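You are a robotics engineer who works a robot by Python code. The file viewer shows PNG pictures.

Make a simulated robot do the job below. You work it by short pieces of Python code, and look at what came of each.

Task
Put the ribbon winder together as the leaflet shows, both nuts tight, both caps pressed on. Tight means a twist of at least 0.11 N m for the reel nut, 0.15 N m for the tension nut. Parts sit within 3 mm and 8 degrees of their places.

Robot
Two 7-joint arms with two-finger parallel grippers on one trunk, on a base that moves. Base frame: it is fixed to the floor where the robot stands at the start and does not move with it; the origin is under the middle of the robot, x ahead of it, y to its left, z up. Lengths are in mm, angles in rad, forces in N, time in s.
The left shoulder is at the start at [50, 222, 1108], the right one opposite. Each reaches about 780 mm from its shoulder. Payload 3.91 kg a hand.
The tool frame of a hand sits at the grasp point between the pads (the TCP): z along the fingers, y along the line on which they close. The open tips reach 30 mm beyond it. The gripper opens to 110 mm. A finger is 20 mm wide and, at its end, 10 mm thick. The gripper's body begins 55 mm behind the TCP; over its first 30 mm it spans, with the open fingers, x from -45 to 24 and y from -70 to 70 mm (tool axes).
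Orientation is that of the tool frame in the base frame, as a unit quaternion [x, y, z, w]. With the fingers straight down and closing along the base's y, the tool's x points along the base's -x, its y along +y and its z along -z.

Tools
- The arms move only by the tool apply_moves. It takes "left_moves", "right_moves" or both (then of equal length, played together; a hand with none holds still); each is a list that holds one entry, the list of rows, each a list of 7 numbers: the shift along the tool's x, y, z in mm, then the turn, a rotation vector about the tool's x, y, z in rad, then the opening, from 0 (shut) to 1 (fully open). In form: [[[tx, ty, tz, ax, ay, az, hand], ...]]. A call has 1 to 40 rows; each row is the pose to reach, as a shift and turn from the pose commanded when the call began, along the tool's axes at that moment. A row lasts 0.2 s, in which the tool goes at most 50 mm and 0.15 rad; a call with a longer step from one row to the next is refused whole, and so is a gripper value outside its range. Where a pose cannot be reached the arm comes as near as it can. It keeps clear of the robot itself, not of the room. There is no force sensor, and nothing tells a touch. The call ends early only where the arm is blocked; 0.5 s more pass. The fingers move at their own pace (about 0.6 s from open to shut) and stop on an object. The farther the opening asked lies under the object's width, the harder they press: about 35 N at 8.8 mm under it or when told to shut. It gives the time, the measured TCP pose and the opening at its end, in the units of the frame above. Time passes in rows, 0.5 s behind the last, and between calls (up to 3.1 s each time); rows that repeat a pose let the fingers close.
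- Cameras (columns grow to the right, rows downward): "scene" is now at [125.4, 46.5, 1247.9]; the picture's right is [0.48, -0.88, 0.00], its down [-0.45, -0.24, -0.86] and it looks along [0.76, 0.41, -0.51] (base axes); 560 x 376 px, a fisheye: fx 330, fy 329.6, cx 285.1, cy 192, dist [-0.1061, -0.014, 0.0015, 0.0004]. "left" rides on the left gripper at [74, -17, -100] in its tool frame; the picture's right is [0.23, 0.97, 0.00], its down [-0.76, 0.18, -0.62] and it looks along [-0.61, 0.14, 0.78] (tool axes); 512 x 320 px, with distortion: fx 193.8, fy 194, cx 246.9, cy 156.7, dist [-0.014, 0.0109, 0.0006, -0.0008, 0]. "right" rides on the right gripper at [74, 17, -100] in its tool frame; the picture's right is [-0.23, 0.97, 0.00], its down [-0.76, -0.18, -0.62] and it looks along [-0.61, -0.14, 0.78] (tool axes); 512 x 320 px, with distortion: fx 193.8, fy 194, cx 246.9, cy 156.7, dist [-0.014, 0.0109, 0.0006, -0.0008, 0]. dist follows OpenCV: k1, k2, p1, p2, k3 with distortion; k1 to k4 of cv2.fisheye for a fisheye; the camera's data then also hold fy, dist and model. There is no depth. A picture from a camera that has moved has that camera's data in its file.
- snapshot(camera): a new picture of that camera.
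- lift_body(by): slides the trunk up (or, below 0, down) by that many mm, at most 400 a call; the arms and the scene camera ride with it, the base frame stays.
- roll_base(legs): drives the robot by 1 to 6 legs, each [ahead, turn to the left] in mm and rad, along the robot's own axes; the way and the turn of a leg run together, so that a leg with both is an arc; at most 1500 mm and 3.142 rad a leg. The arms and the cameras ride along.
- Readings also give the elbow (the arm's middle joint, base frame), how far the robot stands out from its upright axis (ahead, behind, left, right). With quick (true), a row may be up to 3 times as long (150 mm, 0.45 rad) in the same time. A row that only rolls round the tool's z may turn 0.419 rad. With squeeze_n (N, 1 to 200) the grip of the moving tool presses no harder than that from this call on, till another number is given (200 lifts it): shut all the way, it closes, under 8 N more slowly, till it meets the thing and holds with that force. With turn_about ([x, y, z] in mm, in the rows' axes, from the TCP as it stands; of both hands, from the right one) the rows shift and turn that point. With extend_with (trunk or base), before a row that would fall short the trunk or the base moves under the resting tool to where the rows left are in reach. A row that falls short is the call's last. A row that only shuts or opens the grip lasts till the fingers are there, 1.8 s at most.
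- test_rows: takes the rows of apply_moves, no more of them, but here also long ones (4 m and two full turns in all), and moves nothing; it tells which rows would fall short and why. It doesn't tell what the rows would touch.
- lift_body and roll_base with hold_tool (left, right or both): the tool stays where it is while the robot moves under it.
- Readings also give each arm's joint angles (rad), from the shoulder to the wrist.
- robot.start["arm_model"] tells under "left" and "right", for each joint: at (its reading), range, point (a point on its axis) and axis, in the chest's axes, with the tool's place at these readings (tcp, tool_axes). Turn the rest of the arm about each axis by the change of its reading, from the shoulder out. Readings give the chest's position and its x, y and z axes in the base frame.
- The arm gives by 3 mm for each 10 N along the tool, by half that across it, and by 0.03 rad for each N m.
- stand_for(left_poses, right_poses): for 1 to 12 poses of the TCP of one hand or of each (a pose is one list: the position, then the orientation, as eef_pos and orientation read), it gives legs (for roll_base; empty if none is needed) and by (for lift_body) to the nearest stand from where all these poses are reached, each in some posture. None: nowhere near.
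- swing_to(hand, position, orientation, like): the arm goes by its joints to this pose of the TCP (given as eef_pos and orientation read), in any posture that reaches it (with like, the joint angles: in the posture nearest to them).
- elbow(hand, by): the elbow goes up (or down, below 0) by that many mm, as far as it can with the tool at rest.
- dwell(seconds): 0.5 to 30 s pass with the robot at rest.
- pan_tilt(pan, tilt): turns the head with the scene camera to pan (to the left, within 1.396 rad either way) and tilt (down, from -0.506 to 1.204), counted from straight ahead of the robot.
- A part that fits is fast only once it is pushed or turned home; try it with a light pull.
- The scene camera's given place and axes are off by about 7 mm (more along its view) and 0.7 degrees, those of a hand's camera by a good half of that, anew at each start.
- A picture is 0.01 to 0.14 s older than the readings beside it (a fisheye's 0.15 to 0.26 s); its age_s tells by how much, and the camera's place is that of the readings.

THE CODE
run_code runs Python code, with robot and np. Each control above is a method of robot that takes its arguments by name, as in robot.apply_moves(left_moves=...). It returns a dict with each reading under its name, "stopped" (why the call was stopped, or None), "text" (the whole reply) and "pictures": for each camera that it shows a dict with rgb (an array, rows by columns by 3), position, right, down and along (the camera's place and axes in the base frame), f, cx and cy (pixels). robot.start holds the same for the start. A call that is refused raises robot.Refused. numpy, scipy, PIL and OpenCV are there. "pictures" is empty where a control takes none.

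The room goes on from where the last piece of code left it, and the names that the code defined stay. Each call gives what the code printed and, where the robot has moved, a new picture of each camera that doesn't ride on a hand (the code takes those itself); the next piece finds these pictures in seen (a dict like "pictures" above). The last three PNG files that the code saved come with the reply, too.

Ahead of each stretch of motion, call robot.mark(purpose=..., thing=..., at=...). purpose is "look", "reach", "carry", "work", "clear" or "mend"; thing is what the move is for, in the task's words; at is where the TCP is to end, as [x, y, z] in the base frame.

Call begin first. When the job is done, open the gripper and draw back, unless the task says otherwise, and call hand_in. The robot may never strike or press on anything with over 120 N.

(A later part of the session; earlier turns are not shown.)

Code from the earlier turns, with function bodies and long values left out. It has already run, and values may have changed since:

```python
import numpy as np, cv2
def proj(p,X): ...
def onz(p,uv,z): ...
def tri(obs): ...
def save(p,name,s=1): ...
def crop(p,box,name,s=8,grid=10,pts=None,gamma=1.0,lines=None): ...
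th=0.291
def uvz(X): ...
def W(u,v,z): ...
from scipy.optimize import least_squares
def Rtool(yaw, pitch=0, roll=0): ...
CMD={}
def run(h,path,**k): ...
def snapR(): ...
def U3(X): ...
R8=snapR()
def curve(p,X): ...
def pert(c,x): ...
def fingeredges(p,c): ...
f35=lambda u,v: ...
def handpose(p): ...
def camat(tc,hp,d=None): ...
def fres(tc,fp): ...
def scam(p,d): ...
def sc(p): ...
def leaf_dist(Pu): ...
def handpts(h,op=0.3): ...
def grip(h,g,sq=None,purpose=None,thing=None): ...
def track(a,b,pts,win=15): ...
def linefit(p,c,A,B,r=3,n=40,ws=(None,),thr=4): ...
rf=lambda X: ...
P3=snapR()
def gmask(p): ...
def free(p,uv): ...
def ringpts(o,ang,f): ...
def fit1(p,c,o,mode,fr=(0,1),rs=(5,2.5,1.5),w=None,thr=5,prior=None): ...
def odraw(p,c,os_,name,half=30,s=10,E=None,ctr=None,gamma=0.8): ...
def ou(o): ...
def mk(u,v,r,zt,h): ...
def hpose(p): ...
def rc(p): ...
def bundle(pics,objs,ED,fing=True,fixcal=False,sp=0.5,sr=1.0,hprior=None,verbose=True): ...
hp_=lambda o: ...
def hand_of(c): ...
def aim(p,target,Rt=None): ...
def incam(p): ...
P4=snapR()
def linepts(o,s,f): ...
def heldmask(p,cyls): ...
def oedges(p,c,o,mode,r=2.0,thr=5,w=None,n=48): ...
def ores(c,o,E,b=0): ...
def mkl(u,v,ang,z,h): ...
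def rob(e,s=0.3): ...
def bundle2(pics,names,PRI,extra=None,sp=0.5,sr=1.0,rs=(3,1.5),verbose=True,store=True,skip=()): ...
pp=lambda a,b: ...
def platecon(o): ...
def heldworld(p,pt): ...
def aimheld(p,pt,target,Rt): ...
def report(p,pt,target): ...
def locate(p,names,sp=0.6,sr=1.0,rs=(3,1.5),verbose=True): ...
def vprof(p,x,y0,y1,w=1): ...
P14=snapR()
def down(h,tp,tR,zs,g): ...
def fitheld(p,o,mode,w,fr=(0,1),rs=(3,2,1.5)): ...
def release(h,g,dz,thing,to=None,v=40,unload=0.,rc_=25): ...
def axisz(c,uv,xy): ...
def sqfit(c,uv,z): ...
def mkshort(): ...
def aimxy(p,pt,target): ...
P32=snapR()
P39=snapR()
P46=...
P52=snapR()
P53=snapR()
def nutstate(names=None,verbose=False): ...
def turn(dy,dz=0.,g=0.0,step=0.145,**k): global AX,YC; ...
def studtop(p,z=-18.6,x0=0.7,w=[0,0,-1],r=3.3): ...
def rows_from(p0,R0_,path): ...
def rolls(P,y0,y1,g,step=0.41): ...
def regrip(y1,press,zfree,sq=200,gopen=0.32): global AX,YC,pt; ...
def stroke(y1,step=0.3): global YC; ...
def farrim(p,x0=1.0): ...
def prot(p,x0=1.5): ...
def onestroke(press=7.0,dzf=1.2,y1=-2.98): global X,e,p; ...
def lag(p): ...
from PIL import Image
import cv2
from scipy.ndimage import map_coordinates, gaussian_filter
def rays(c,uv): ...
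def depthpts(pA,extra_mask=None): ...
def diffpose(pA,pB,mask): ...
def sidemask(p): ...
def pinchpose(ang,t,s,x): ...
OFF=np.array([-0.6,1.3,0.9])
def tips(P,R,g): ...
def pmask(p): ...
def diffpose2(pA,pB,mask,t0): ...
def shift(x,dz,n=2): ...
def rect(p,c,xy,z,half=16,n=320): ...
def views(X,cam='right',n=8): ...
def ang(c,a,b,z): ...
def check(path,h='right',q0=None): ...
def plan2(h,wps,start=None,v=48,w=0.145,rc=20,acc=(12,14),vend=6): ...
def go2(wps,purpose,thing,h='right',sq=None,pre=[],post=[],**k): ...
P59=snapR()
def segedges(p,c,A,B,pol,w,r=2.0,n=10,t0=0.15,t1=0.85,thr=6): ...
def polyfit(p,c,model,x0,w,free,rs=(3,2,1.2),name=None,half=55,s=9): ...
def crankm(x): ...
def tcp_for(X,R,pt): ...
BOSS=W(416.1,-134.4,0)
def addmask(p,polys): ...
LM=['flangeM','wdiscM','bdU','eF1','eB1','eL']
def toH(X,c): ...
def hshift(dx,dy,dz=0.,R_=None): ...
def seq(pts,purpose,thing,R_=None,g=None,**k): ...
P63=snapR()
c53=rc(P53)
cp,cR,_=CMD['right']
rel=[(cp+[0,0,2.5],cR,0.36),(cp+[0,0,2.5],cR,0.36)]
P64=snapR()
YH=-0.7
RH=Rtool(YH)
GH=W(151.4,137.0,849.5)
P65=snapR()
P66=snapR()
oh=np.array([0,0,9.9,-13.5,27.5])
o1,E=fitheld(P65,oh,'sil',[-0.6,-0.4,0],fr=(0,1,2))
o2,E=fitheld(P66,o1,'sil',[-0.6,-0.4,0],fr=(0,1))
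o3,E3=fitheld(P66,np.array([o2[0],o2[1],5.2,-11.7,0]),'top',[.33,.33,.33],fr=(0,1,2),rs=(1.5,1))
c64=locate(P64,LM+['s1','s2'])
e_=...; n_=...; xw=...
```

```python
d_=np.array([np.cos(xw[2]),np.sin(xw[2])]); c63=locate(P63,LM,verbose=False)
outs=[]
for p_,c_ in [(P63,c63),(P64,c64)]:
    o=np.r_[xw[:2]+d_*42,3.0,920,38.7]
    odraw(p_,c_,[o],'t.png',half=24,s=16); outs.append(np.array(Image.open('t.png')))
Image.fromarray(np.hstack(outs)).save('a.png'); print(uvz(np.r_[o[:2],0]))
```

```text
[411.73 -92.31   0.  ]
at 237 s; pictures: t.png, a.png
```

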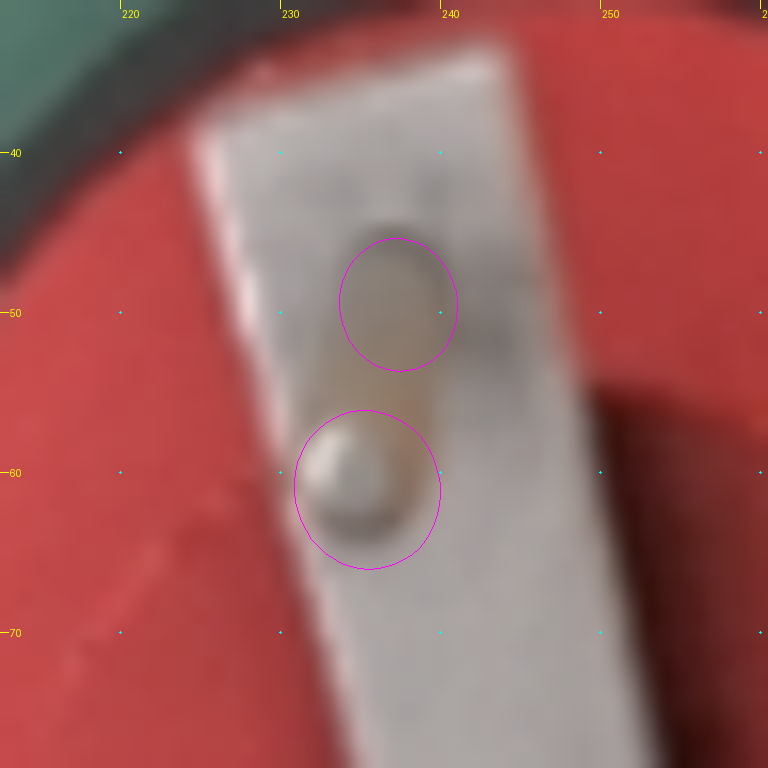

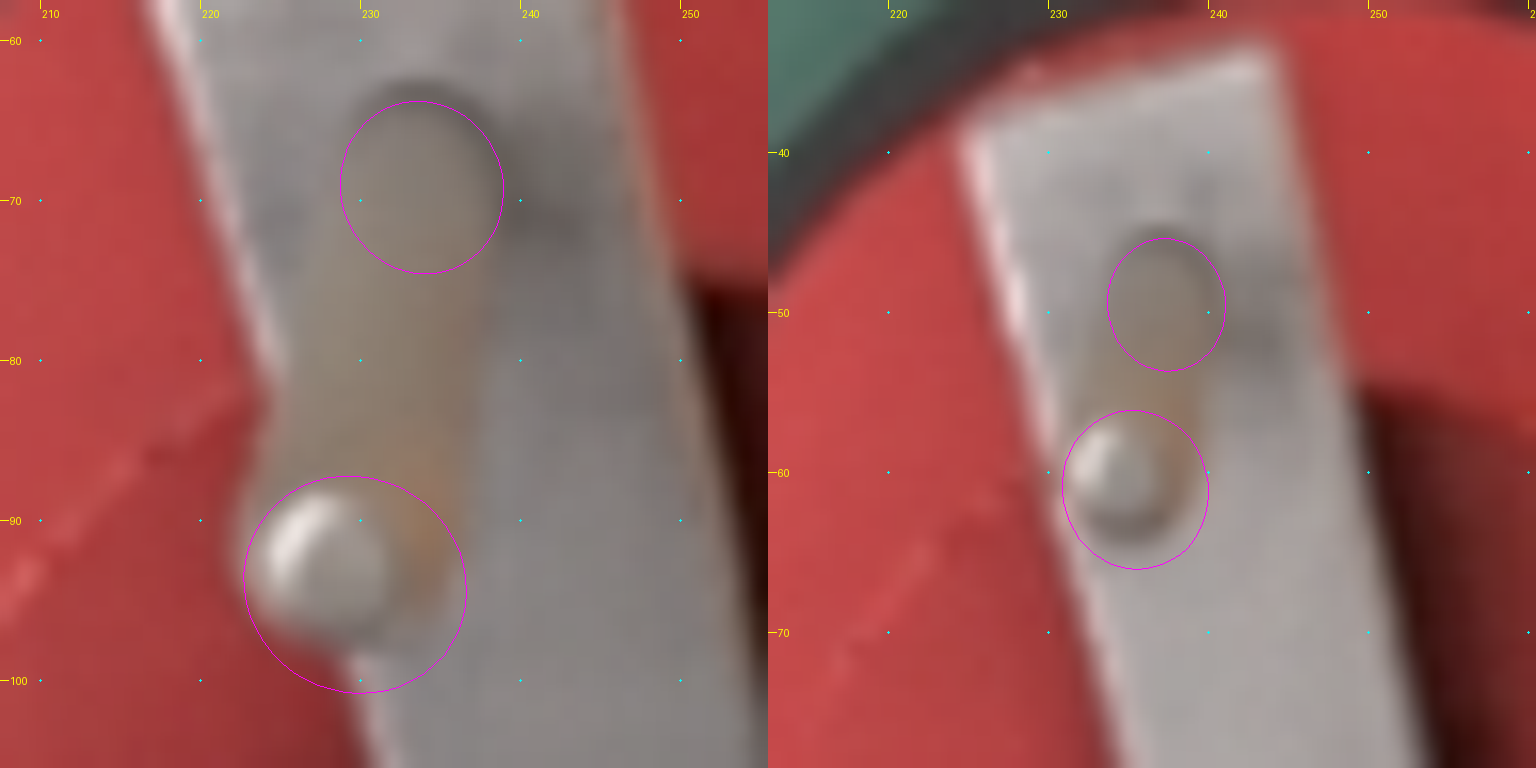

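```python
r_=tri([(c63,(228.4,93.0)),(c64,(234.4,60.2))]); print(uvz(r_[0]),r_[1])
PIN=W(411.5,-92.0,0); pth=np.array([0.5,-0.1,-41.4]); RHP=Rtool(-1.0)
OFFP=np.array([-0.8,0.6,0.85])
Ph=tcp_for(PIN+[0,0,912],RHP,pth)+OFFP
cp=CMD['right'][0]
wps=[(cp+[0,0,45],RH,0),(W(200,95,945),Rtool(-0.75),0),(Ph+[0,0,36]+W(-18,16,0)-W(0,0,0),RHP,0),(Ph+[0,0,26],RHP,0),(Ph,RHP,0)]
path=plan2('right',wps,acc=(14,5),vend=5,rc=12); Q=check(path)
go2(wps,'carry','wooden handle',acc=(14,5),vend=5,rc=12)
P67=snapR(); HM=[np.array([0.5,-0.1,11,-11.5,30.])]; heldmask(P67,HM); save(P67,'b.png',3)
c=locate(P67,LM); hp,hR=hand_of(c); print(uvz(hp),'cmd-act',CMD['right'][0]-hp,'pin in hand',toH(PIN+[0,0,912],c))
```

```text
[411.22 -91.62 920.2 ] [array([-0.2, -0. ]), array([0.1, 0. ])]
15 rows; every row is in reach | clear [141. 102. 147. 114.] | j7 1.27 2.5 | end [ 0.12  1.81 -0.7   1.13  2.06 -1.19  1.27] | ik err 0.0
right 15 rows t 240.7 uvz [411.05 -92.84 952.6 ] err [ 0.92 -1.93 -1.65] rot [-2.57 -1.18  0.35] w 17.6 j [ 0.19  1.79 -0.74  1.14  2.02 -1.2   1.28]
located [ 0.46  0.42  0.09  0.38 -0.07  0.22] [('wdiscM', 35, -0.42), ('eF1', 60, -0.14), ('eB1', 33, -0.05), ('eL', 60, 0.47)]
[411.   -91.7  952.94] cmd-act [-0.55  0.86  1.31] pin in hand [  0.42   0.29 -40.94]
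at 241 s; pictures: scene, b.png
```

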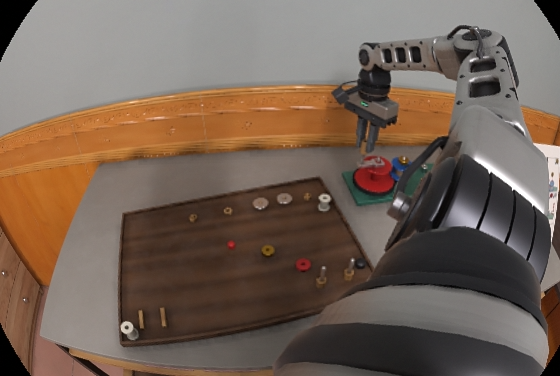

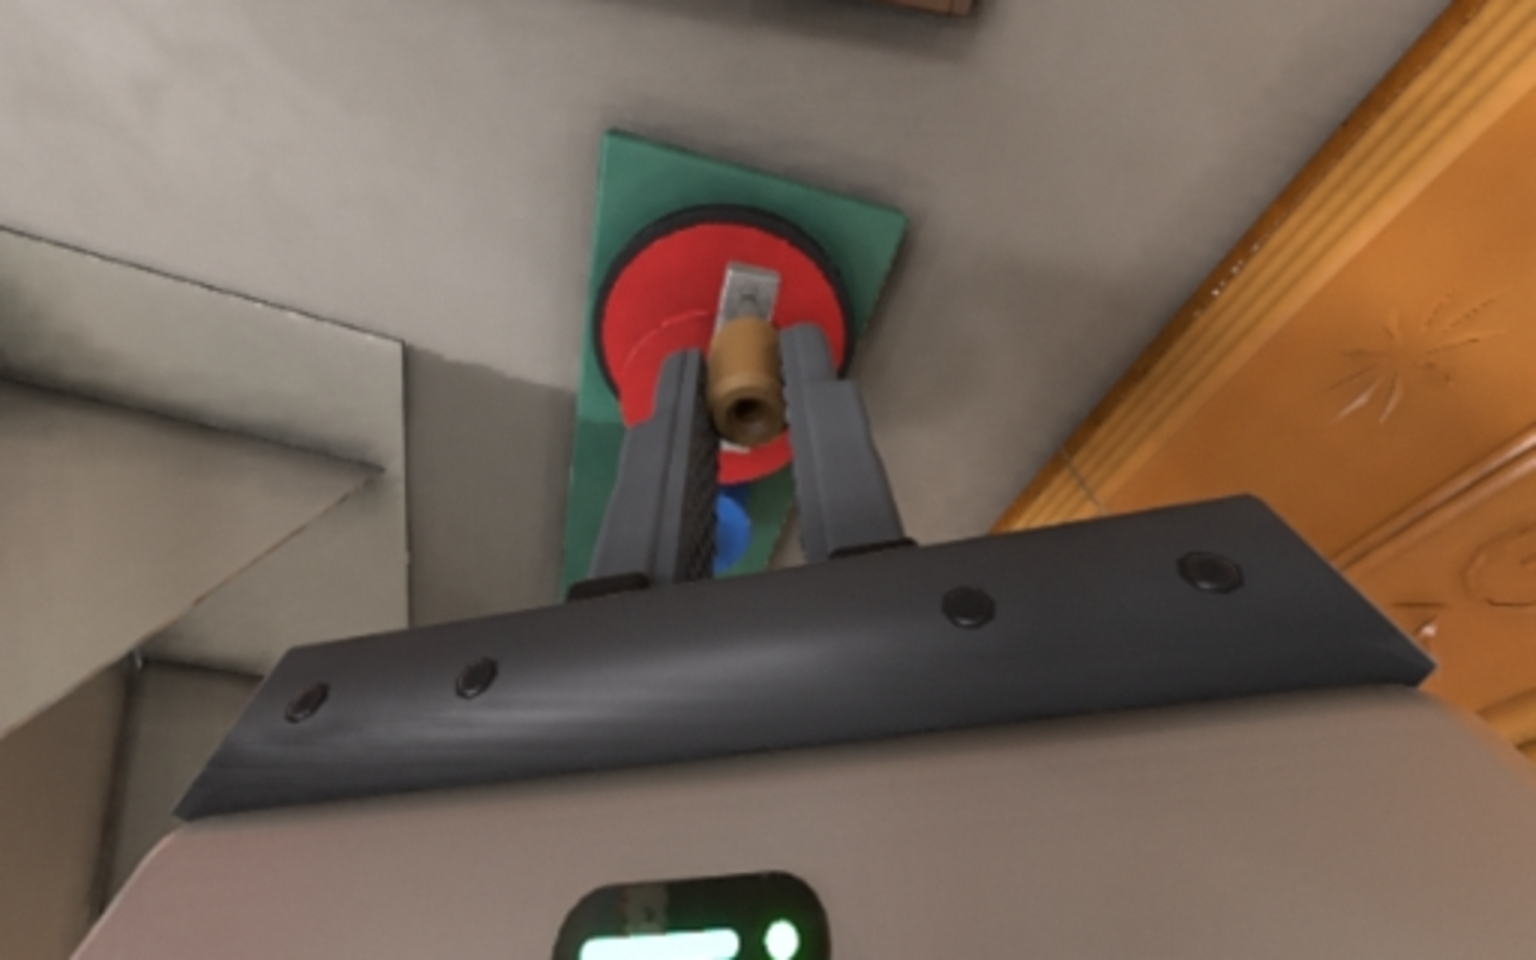

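```python
b=CMD['right'][0].copy()
go2([(b-[0,0,30.5],RHP,0)],'carry','wooden handle',acc=(8,4),vend=4)
P68=snapR(); heldmask(P68,HM); save(P68,'b.png',3)
c=locate(P68,LM); hp,hR=hand_of(c); print(uvz(hp),'cmd-act',CMD['right'][0]-hp,'pin in hand',toH(PIN+[0,0,881.4],c))
o2,E=fitheld(P68,o2,'sil',[-0.6,-0.4,0],fr=(0,1))
```

```text
right 4 rows t 241.8 uvz [411.72 -91.99 923.9 ] err [ 1.32 -0.93  0.15] rot [-3.26 -3.06  0.35] w 17.6 j [ 0.18  1.73 -0.74  1.11  1.99 -1.16  1.28]
located [-0.39  0.4  -0.03  0.36  0.22  0.18] [('wdiscM', 33, -0.72), ('eF1', 60, -0.14), ('eB1', 31, -0.06), ('eL', 60, 0.67)]
[411.49 -91.08 924.29] cmd-act [-0.85  0.13 -0.54] pin in hand [  0.6   -0.49 -42.89]
Traceback (most recent call last):
  File "code135", line 5, in <module>
    o2,E=fitheld(P68,o2,'sil',[-0.6,-0.4,0],fr=(0,1))
         ~~~~~~~^^^^^^^^^^^^^^^^^^^^^^^^^^^^^^^^^^^^^
  File "code61", line 5, in fitheld
    o2,E,m=fit1(p,incam(p),o,mode,fr=fr,w=w,rs=rs,thr=3); print(mode,o2,len(E[0]),round(m,2)); return o2,E
                                                                            ~^^^
TypeError: 'NoneType' object is not subscriptable
at 242 s; pictures: scene, b.png
```

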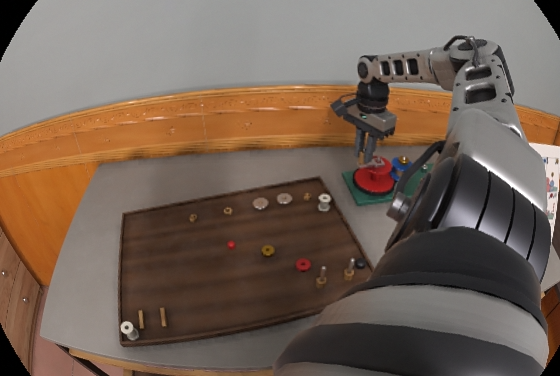

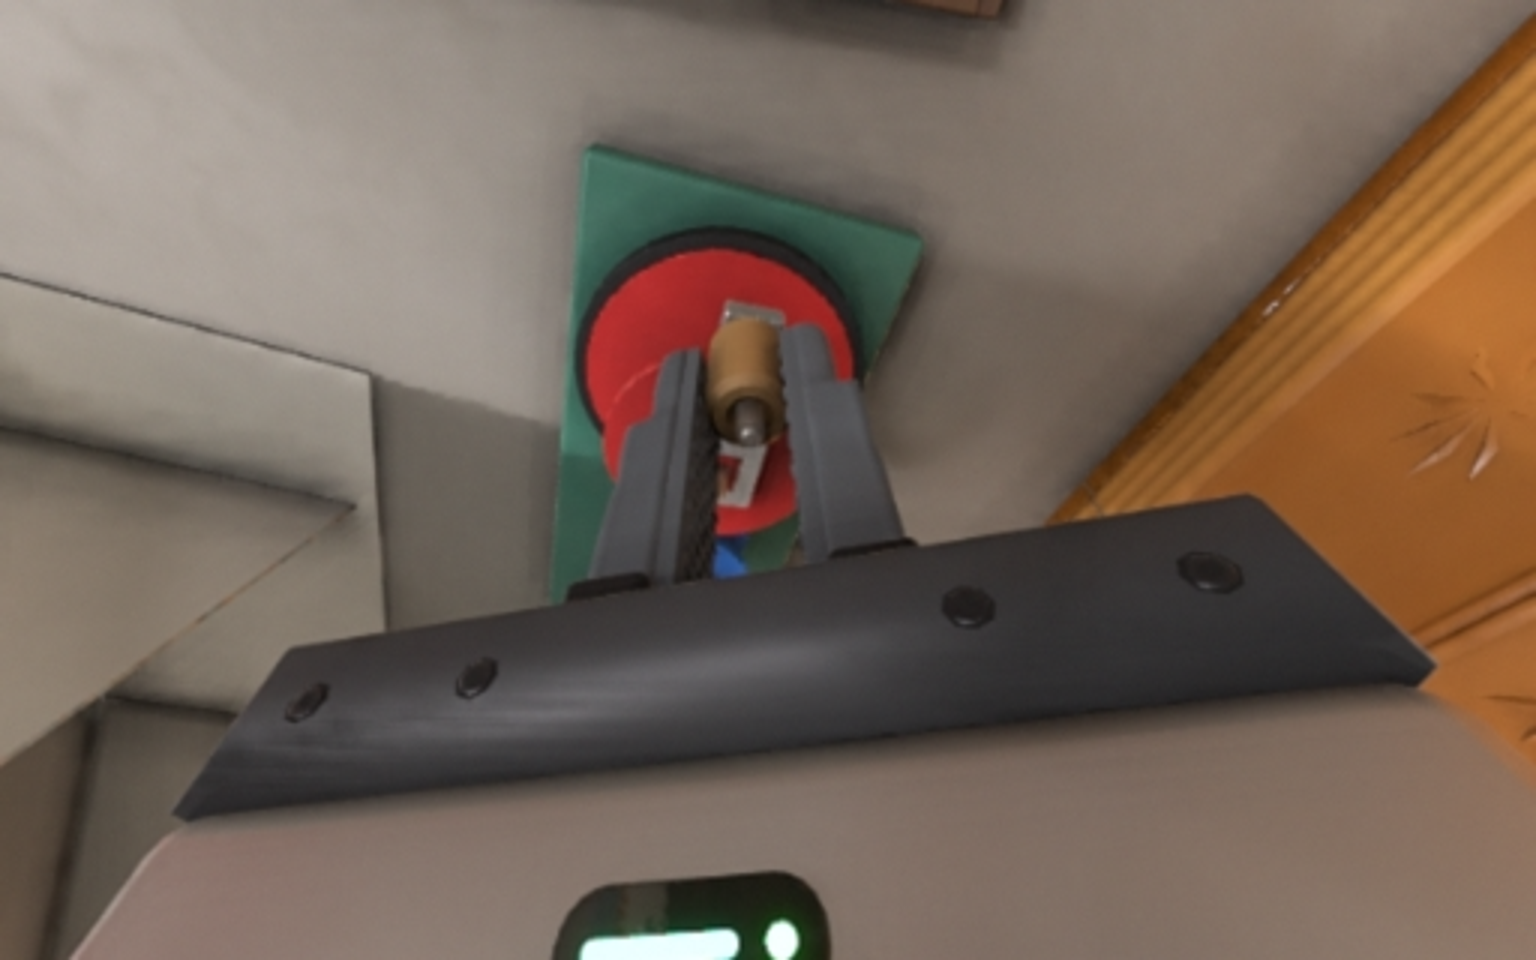

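```python
def multi(items,name,half=24,s=14,gamma=0.6,cols=3):
    outs=[]
    for p_,X in items:
        q=proj(rc(p_),np.array(X)[None])[0]; x0=int(np.clip(q[0]-half,0,512-2*half)); y0=int(np.clip(q[1]-half,0,320-2*half))
        crop(p_,(x0,y0,x0+2*half,y0+2*half),'/tmp/t.png',s=s,gamma=gamma); outs.append(np.array(Image.open('/tmp/t.png').convert('RGB')))
    while len(outs)%cols: outs.append(outs[0]*0)
    Image.fromarray(np.vstack([np.hstack(outs[i:i+cols]) for i in range(0,len(outs),cols)])).save(name)
Xb=W(180,-37,815); Xr=W(245,213,815)
multi([(P52,Xb),(P53,Xb),(P4,Xb),(P3,Xb),(R8,Xb),(P64,Xb)],'a.png',half=26,s=10)
multi([(P39,Xr),(P32,Xr),(P46,Xr),(P14,Xr),(P59,Xr),(P65,Xr)],'b.png',half=26,s=10,gamma=0.8)
```

```text
at 242 s; pictures: a.png, t.png, b.png
```

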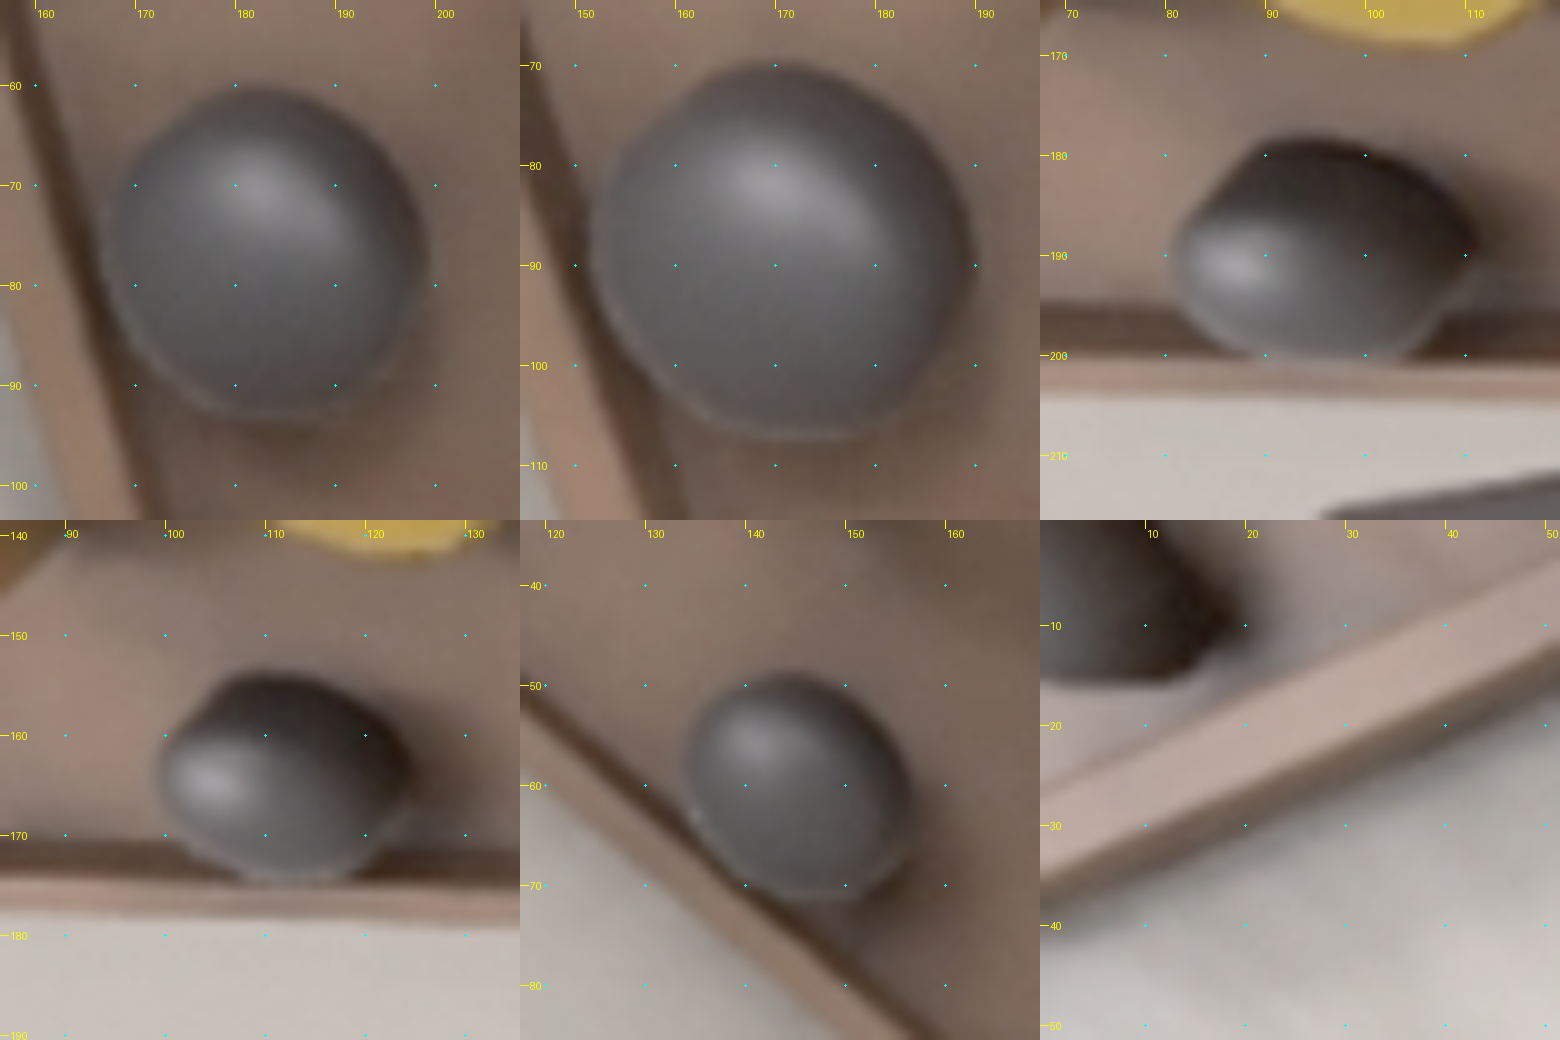

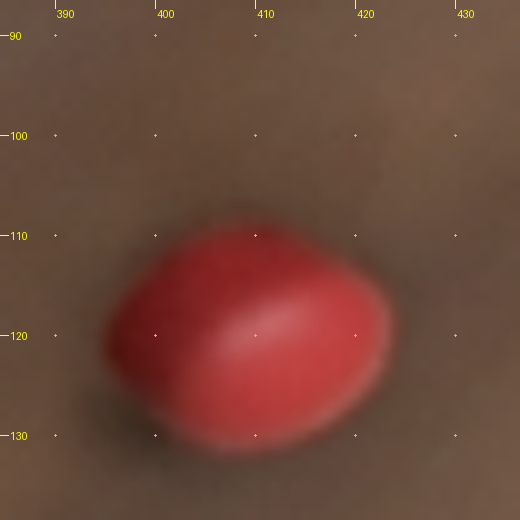

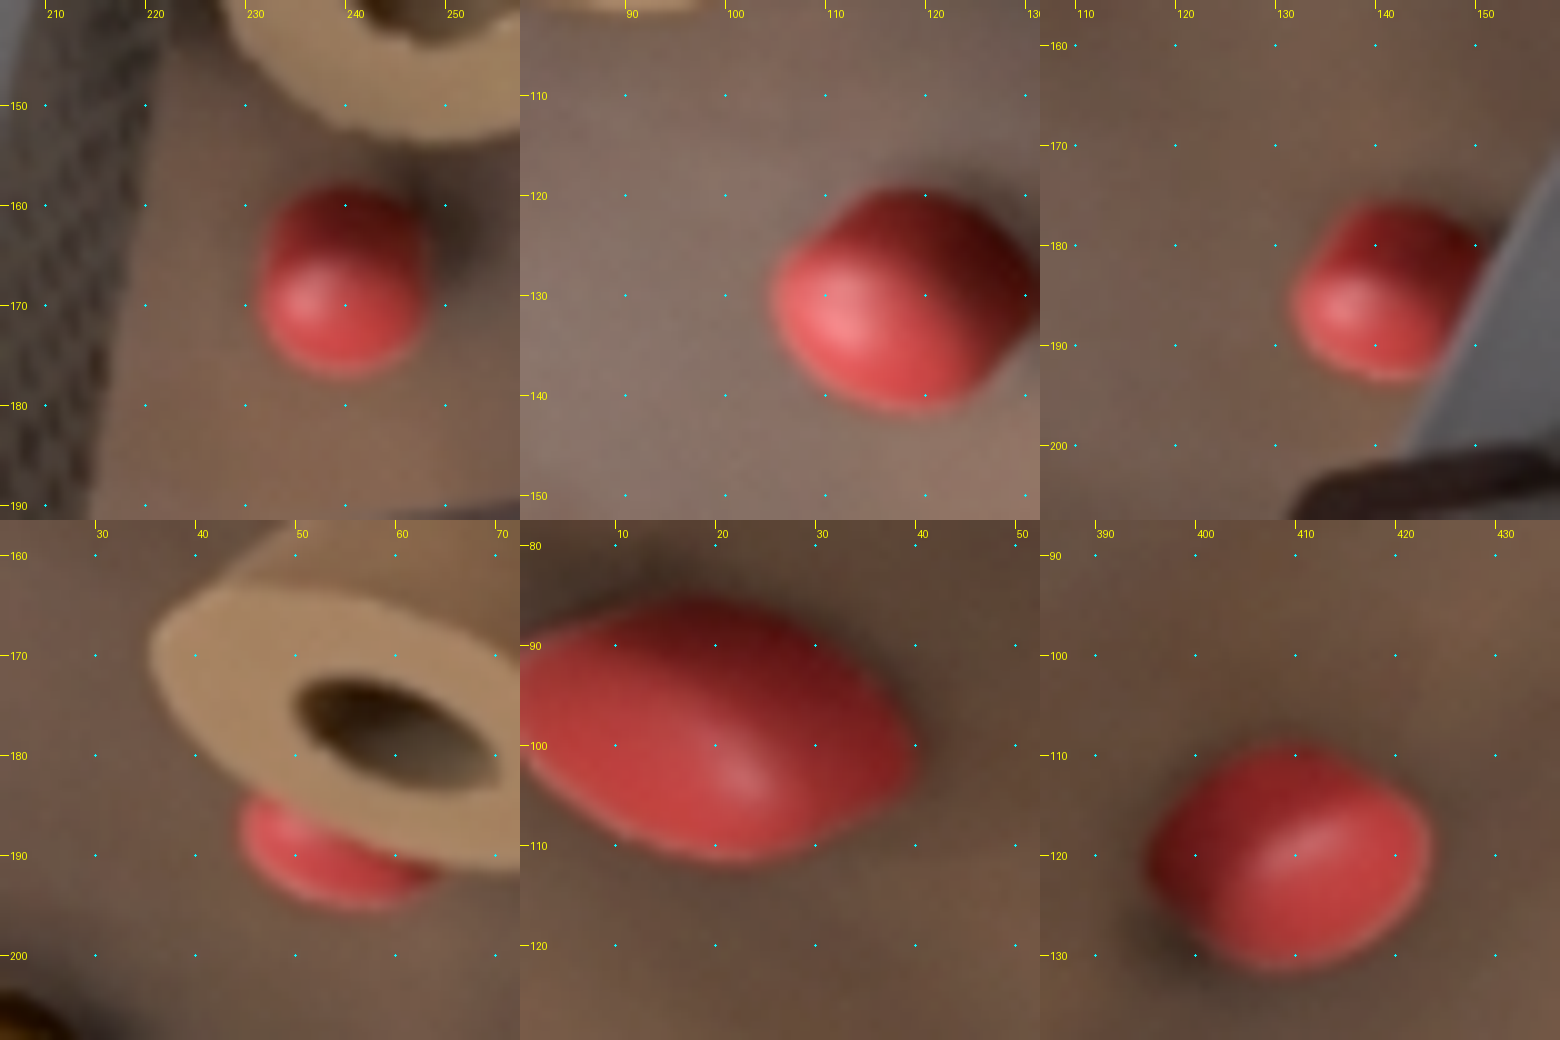

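```python
def cappts(x):
    cx,cy,r,zb,hc,hd=x; a=np.linspace(0,2*np.pi,72,endpoint=False); pr=[(r,zb)]+[(r*np.cos(t),zb+hc+hd*np.sin(t)) for t in np.linspace(0,np.pi/2,10)]
    return np.vstack([np.c_[cx+rr*np.cos(a),cy+rr*np.sin(a),np.full(72,zz)] for rr,zz in pr])
NN=np.c_[np.cos(np.linspace(0,2*np.pi,40,endpoint=False)),np.sin(np.linspace(0,2*np.pi,40,endpoint=False))]
def siledges(p,c,X,w,r=2.,thr=3,ok=None):
    im=gaussian_filter(p['rgb'].astype(float)@np.array(w,float),0.5); q=proj(c,X); S=q[np.argmax(q@NN.T,axis=0)]; s=np.arange(-r-0.5,r+0.51,0.1); out=[]
    for k in range(len(NN)):
        if not(3<S[k,0]<508 and 3<S[k,1]<316) or (ok is not None and not ok(S[k],NN[k])): continue
        pr=map_coordinates(im,[S[k,1]+s*NN[k,1],S[k,0]+s*NN[k,0]],order=3,mode='nearest'); g=pr[10:]-pr[:-10]; i=np.argmax(g)
        if g[i]>thr and 0<i<len(g)-1: out.append((k,*(S[k]+NN[k]*s[i+5])))
    return np.array(out).reshape(-1,3)
def silfit(views,model,x0,free,w,rs=(5,2.5,1.5),thr=3,slack=0.7,name=None,ok=None,prior=0.02):
    x=np.array(x0,float); free=list(free); nv=len(views); off=np.zeros((nv,2))
    def res(y,E):
        z=x.copy(); z[free]=y[:len(free)]; X=model(z); of=y[len(free):].reshape(-1,2) if slack else off; o=[(y[:len(free)]-np.array(x0,float)[free])*prior]
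        for (p_,c_),e_,f_ in zip(views,E,of):
            if len(e_): n=NN[e_[:,0].astype(int)]; o.append((e_[:,1:]*n).sum(1)-((proj(c_,X)+f_)@n.T).max(0))
        if slack: o.append(of.ravel()/slack*0.6)
        return np.concatenate(o)
    for r in rs:
        E=[siledges(p_,c_,model(x),w,r,thr,ok) for p_,c_ in views]
        so=least_squares(res,np.r_[x[free],off.ravel()] if slack else x[free],args=(E,),loss='soft_l1',f_scale=0.25); x[free]=so.x[:len(free)]
        if slack: off=so.x[len(free):].reshape(-1,2)
    if name:
        outs=[]
        for (p_,c_),e_,f_ in zip(views,E,off):
            q=proj(c_,model(x))+f_; m=q.mean(0); half=26; s=10 if nv>2 else 16; x0_,y0_=int(np.clip(m[0]-half,0,512-2*half)),int(np.clip(m[1]-half,0,320-2*half))
            a=np.array(Image.fromarray((255*(p_['rgb']/255.)**0.7).astype(np.uint8)).crop((x0_,y0_,x0_+2*half,y0_+2*half)).resize((2*half*s,2*half*s),Image.BICUBIC))
            T_=lambda u:np.round((np.array(u)-[x0_,y0_]+0.5)*s).astype(np.int32)
            cv2.polylines(a,[cv2.convexHull(T_(q))],True,(0,255,0),1)
            for k in e_: cv2.circle(a,tuple(int(i) for i in T_(k[1:])),2,(255,0,255),-1)
            outs.append(a)
        cols=min(3,nv)
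        while len(outs)%cols: outs.append(outs[0]*0)
        Image.fromarray(np.vstack([np.hstack(outs[i:i+cols]) for i in range(0,len(outs),cols)])).save(name)
    return x,[len(e_) for e_ in E],round(float(np.sqrt(np.mean(so.fun**2))),2),off
r_=tri([(rc(P52),(182.7,76.5)),(rc(P53),(170.5,88.5)),(rc(P4),(96,189.5)),(rc(P3),(112,164)),(rc(R8),(145,60))]); print(uvz(r_[0]))
xb,n_,e_,of=silfit([(k,rc(k)) for k in (P52,P53,P4,P3,R8)],cappts,[r_[0][0],r_[0][1],11,807.3,9,5],range(6),[1,0,-0.8],name='a.png',thr=1.5); print(uvz(np.r_[xb[:2],0]),xb,n_,e_,of.ravel())
r_=tri([(rc(P39),(239.7,167.7)),(rc(P32),(118,130)),(rc(P65),(409.5,120))]); print(uvz(r_[0]))
xr,n_,e_,of=silfit([(k,rc(k)) for k in (P39,P32,P46,P59,P65)],cappts,[r_[0][0],r_[0][1],7,807.3,9,4],range(6),[-0.5,1,0],name='b.png'); print(uvz(np.r_[xr[:2],0]),xr,n_,e_,of.ravel())
```

```text
[179.58 -37.93 811.8 ]
[179.79 -37.38   0.  ] [638.96 323.77  10.35 807.05   9.09   3.4 ] [40, 40, 37, 35, 34] 0.34 [ 0.18  0.02  0.04 -0.    0.11  0.01 -0.04  0.12  0.24 -0.11]
[251.18 209.73 813.2 ]
[251.11 209.56   0.  ] [636.43 580.8    7.03 808.01   7.68   3.43] [40, 40, 40, 16, 40] 0.3 [ 0.13  0.15  0.16  0.47  0.05  0.04  2.26  0.12 -0.02  0.85]
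at 242 s; pictures: a.png, b.png
```

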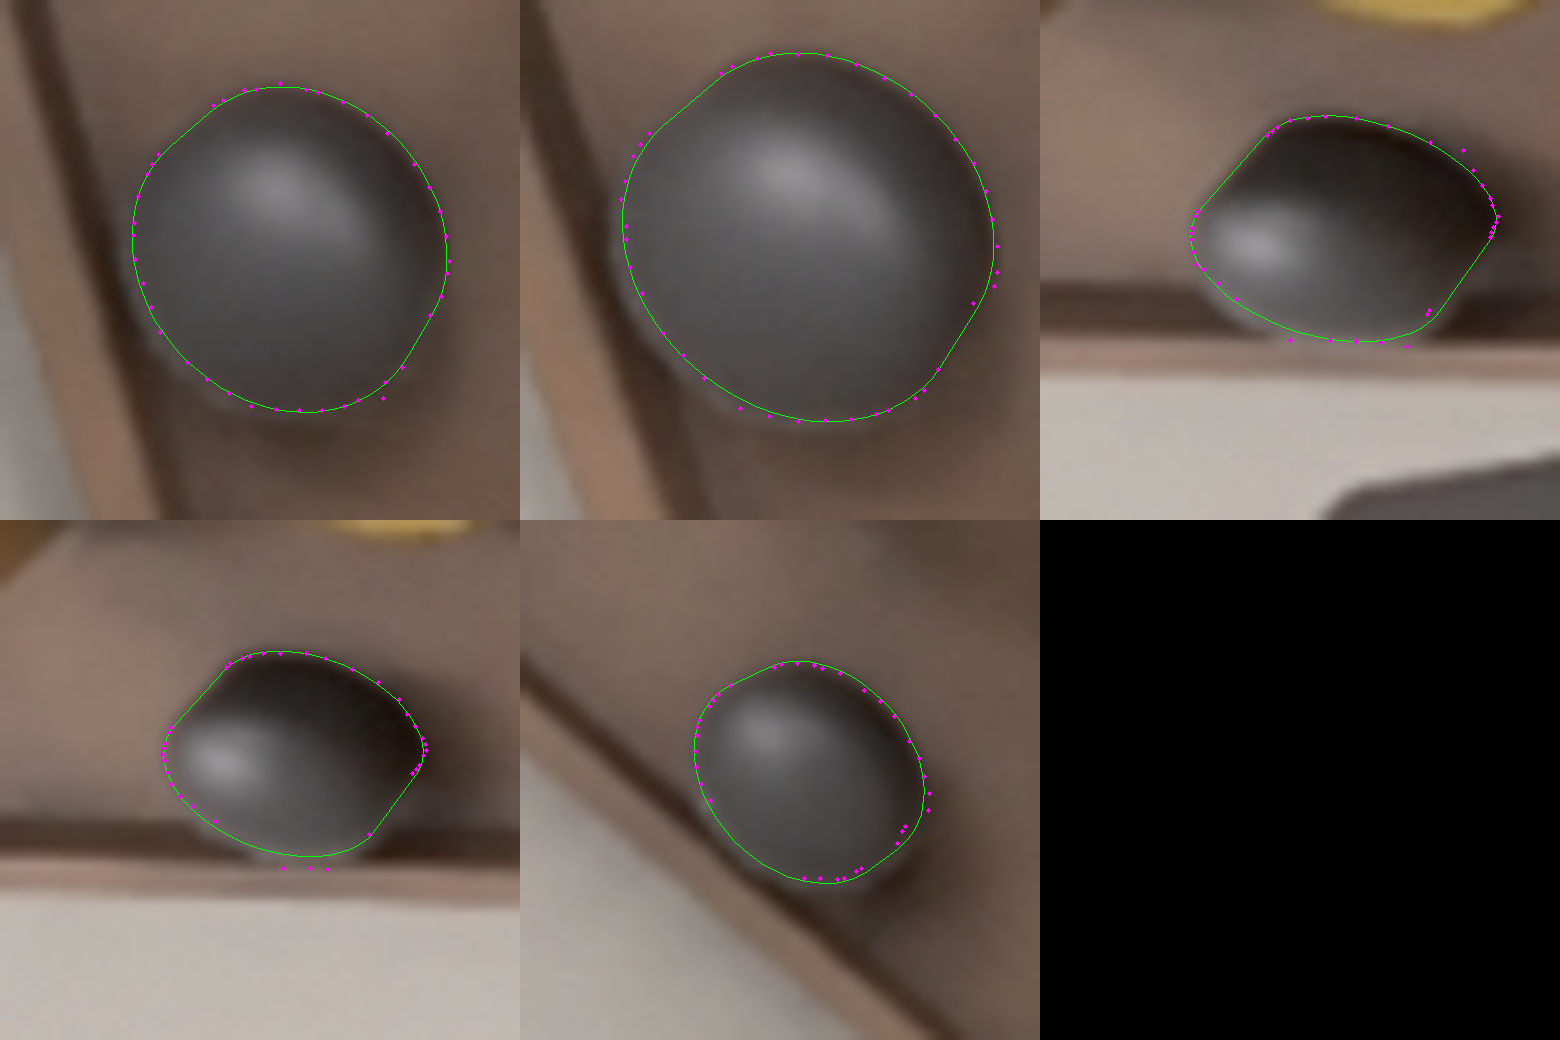

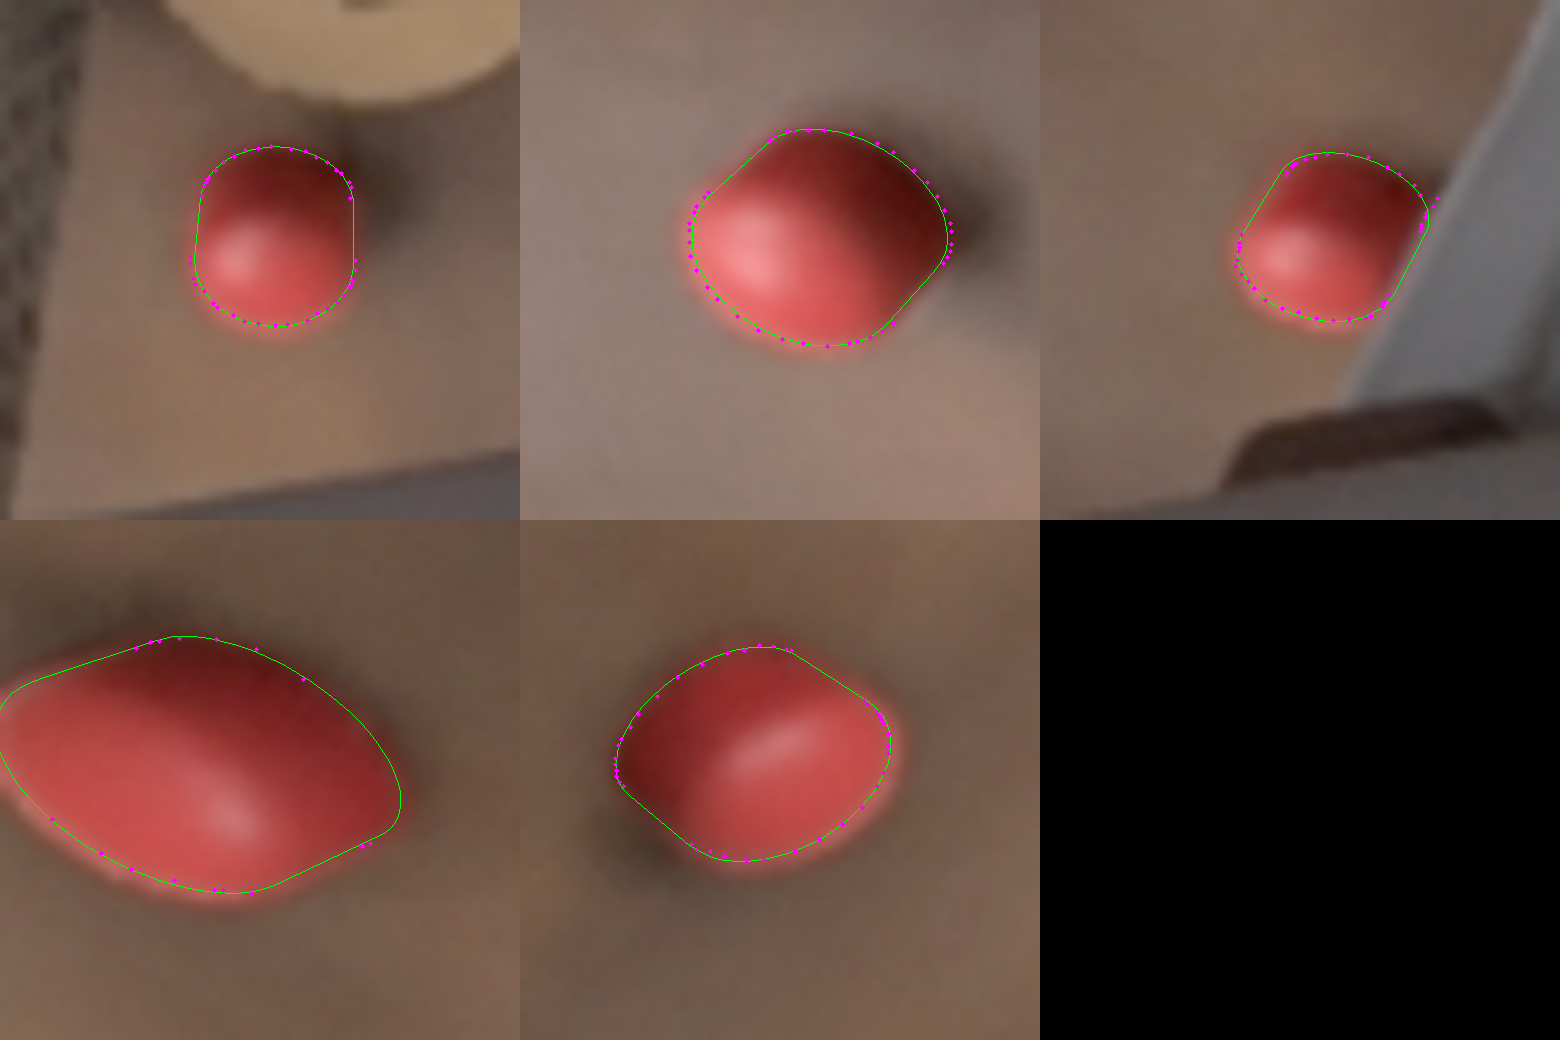

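```python
c52=rc(P52)
crop(P53,(185,30,375,110),'a.png',s=8,gamma=0.8)
for z in (807.3,816): print(z,[np.round(uvz(onz(c53,q,z))[:2],1).tolist() for q in [(141,58),(160,122),(147,58),(166,122)]])
YB=0.186-np.pi/2; RB=Rtool(YB); GB=W(179.8,-37.5,838.7)
cp,cR,_=CMD['right']
rel=[(cp+[0,0,1.2],cR,0.3),(cp+[0,0,1.2],cR,0.3)]
pa=rel+plan2('right',[(cp+[0,0,42],cR,0.3)],start=rel[-1],acc=(25,40),vend=8)
wpsB=[(W(385,-86,968),Rtool(-1.05),0.3),(W(195,-41,905),RB,0.3),(GB+OFF+[0,0,35],RB,0.3),(GB+OFF,RB,0.3)]
Q=check(pa+plan2('right',wpsB,start=pa[-1],acc=(25,10)))
```

```text
807.3 [[165.3, -56.0], [209.0, -49.8], [164.8, -52.4], [208.3, -45.3]]
816 [[162.8, -52.0], [203.6, -46.2], [162.3, -48.6], [202.9, -42.0]]
13 rows; every row is in reach | clear [121.  81.  91.  63.] | j7 1.28 2.72 | end [-0.06  2.02 -1.1   2.14  1.37 -0.37  2.72] | ik err 0.0
at 242 s; pictures: scene, a.png
```

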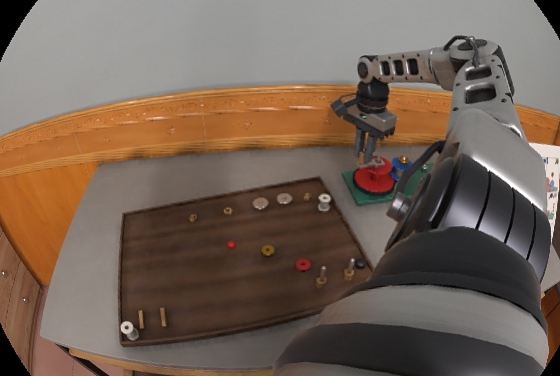

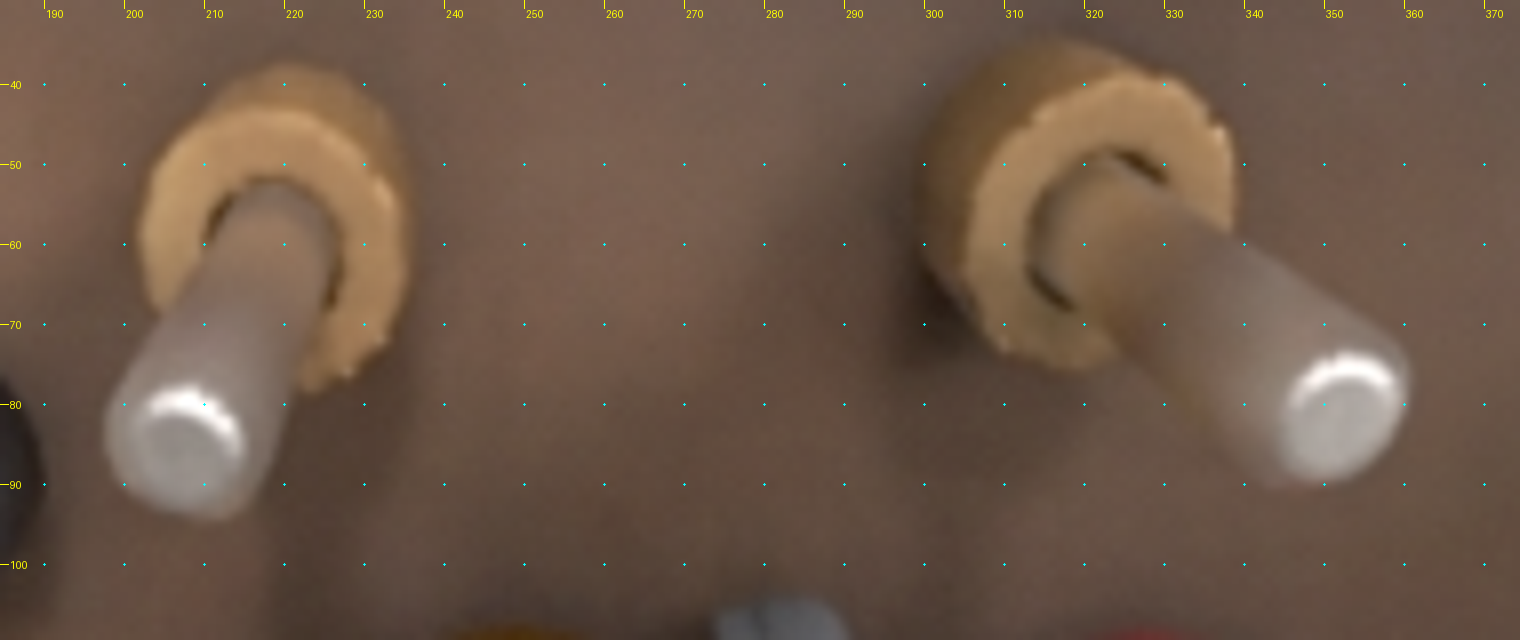

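```python
robot.mark(purpose='clear',thing='wooden handle',at=[float(x) for x in pa[-1][0]]); run('right',pa)
P69=snapR()
YB=0.16-np.pi/2; RB=Rtool(YB); GB=tcp_for(W(179.8,-37.5,838.6),RB,[2,0,0])
wpsB=[(W(385,-86,968),Rtool(-1.05),0.3),(W(195,-36,905),RB,0.3),(GB+OFF+[0,0,35],RB,0.3),(GB+OFF,RB,0.3)]
go2(wpsB,'reach','black cap',acc=(25,7),vend=5)
P70=snapR(); save(P69,'a.png',2); save(P70,'b.png',3)
```

```text
right 4 rows t 243.1 uvz [410.02 -92.42 964.3 ] err [-0.18 -1.83 -1.45] rot [-3.26 -3.06  0.35] w 32.8 j [ 0.21  1.82 -0.74  1.15  2.03 -1.21  1.28]
right 10 rows t 245.5 uvz [179.48 -36.11 838.1 ] err [ 0.77 -1.86 -1.4 ] rot [-3.82 -2.33  2.6 ] w 32.8 j [-0.22  2.06 -1.    2.14  1.35 -0.29  2.82]
at 245 s; pictures: scene, a.png, b.png
```

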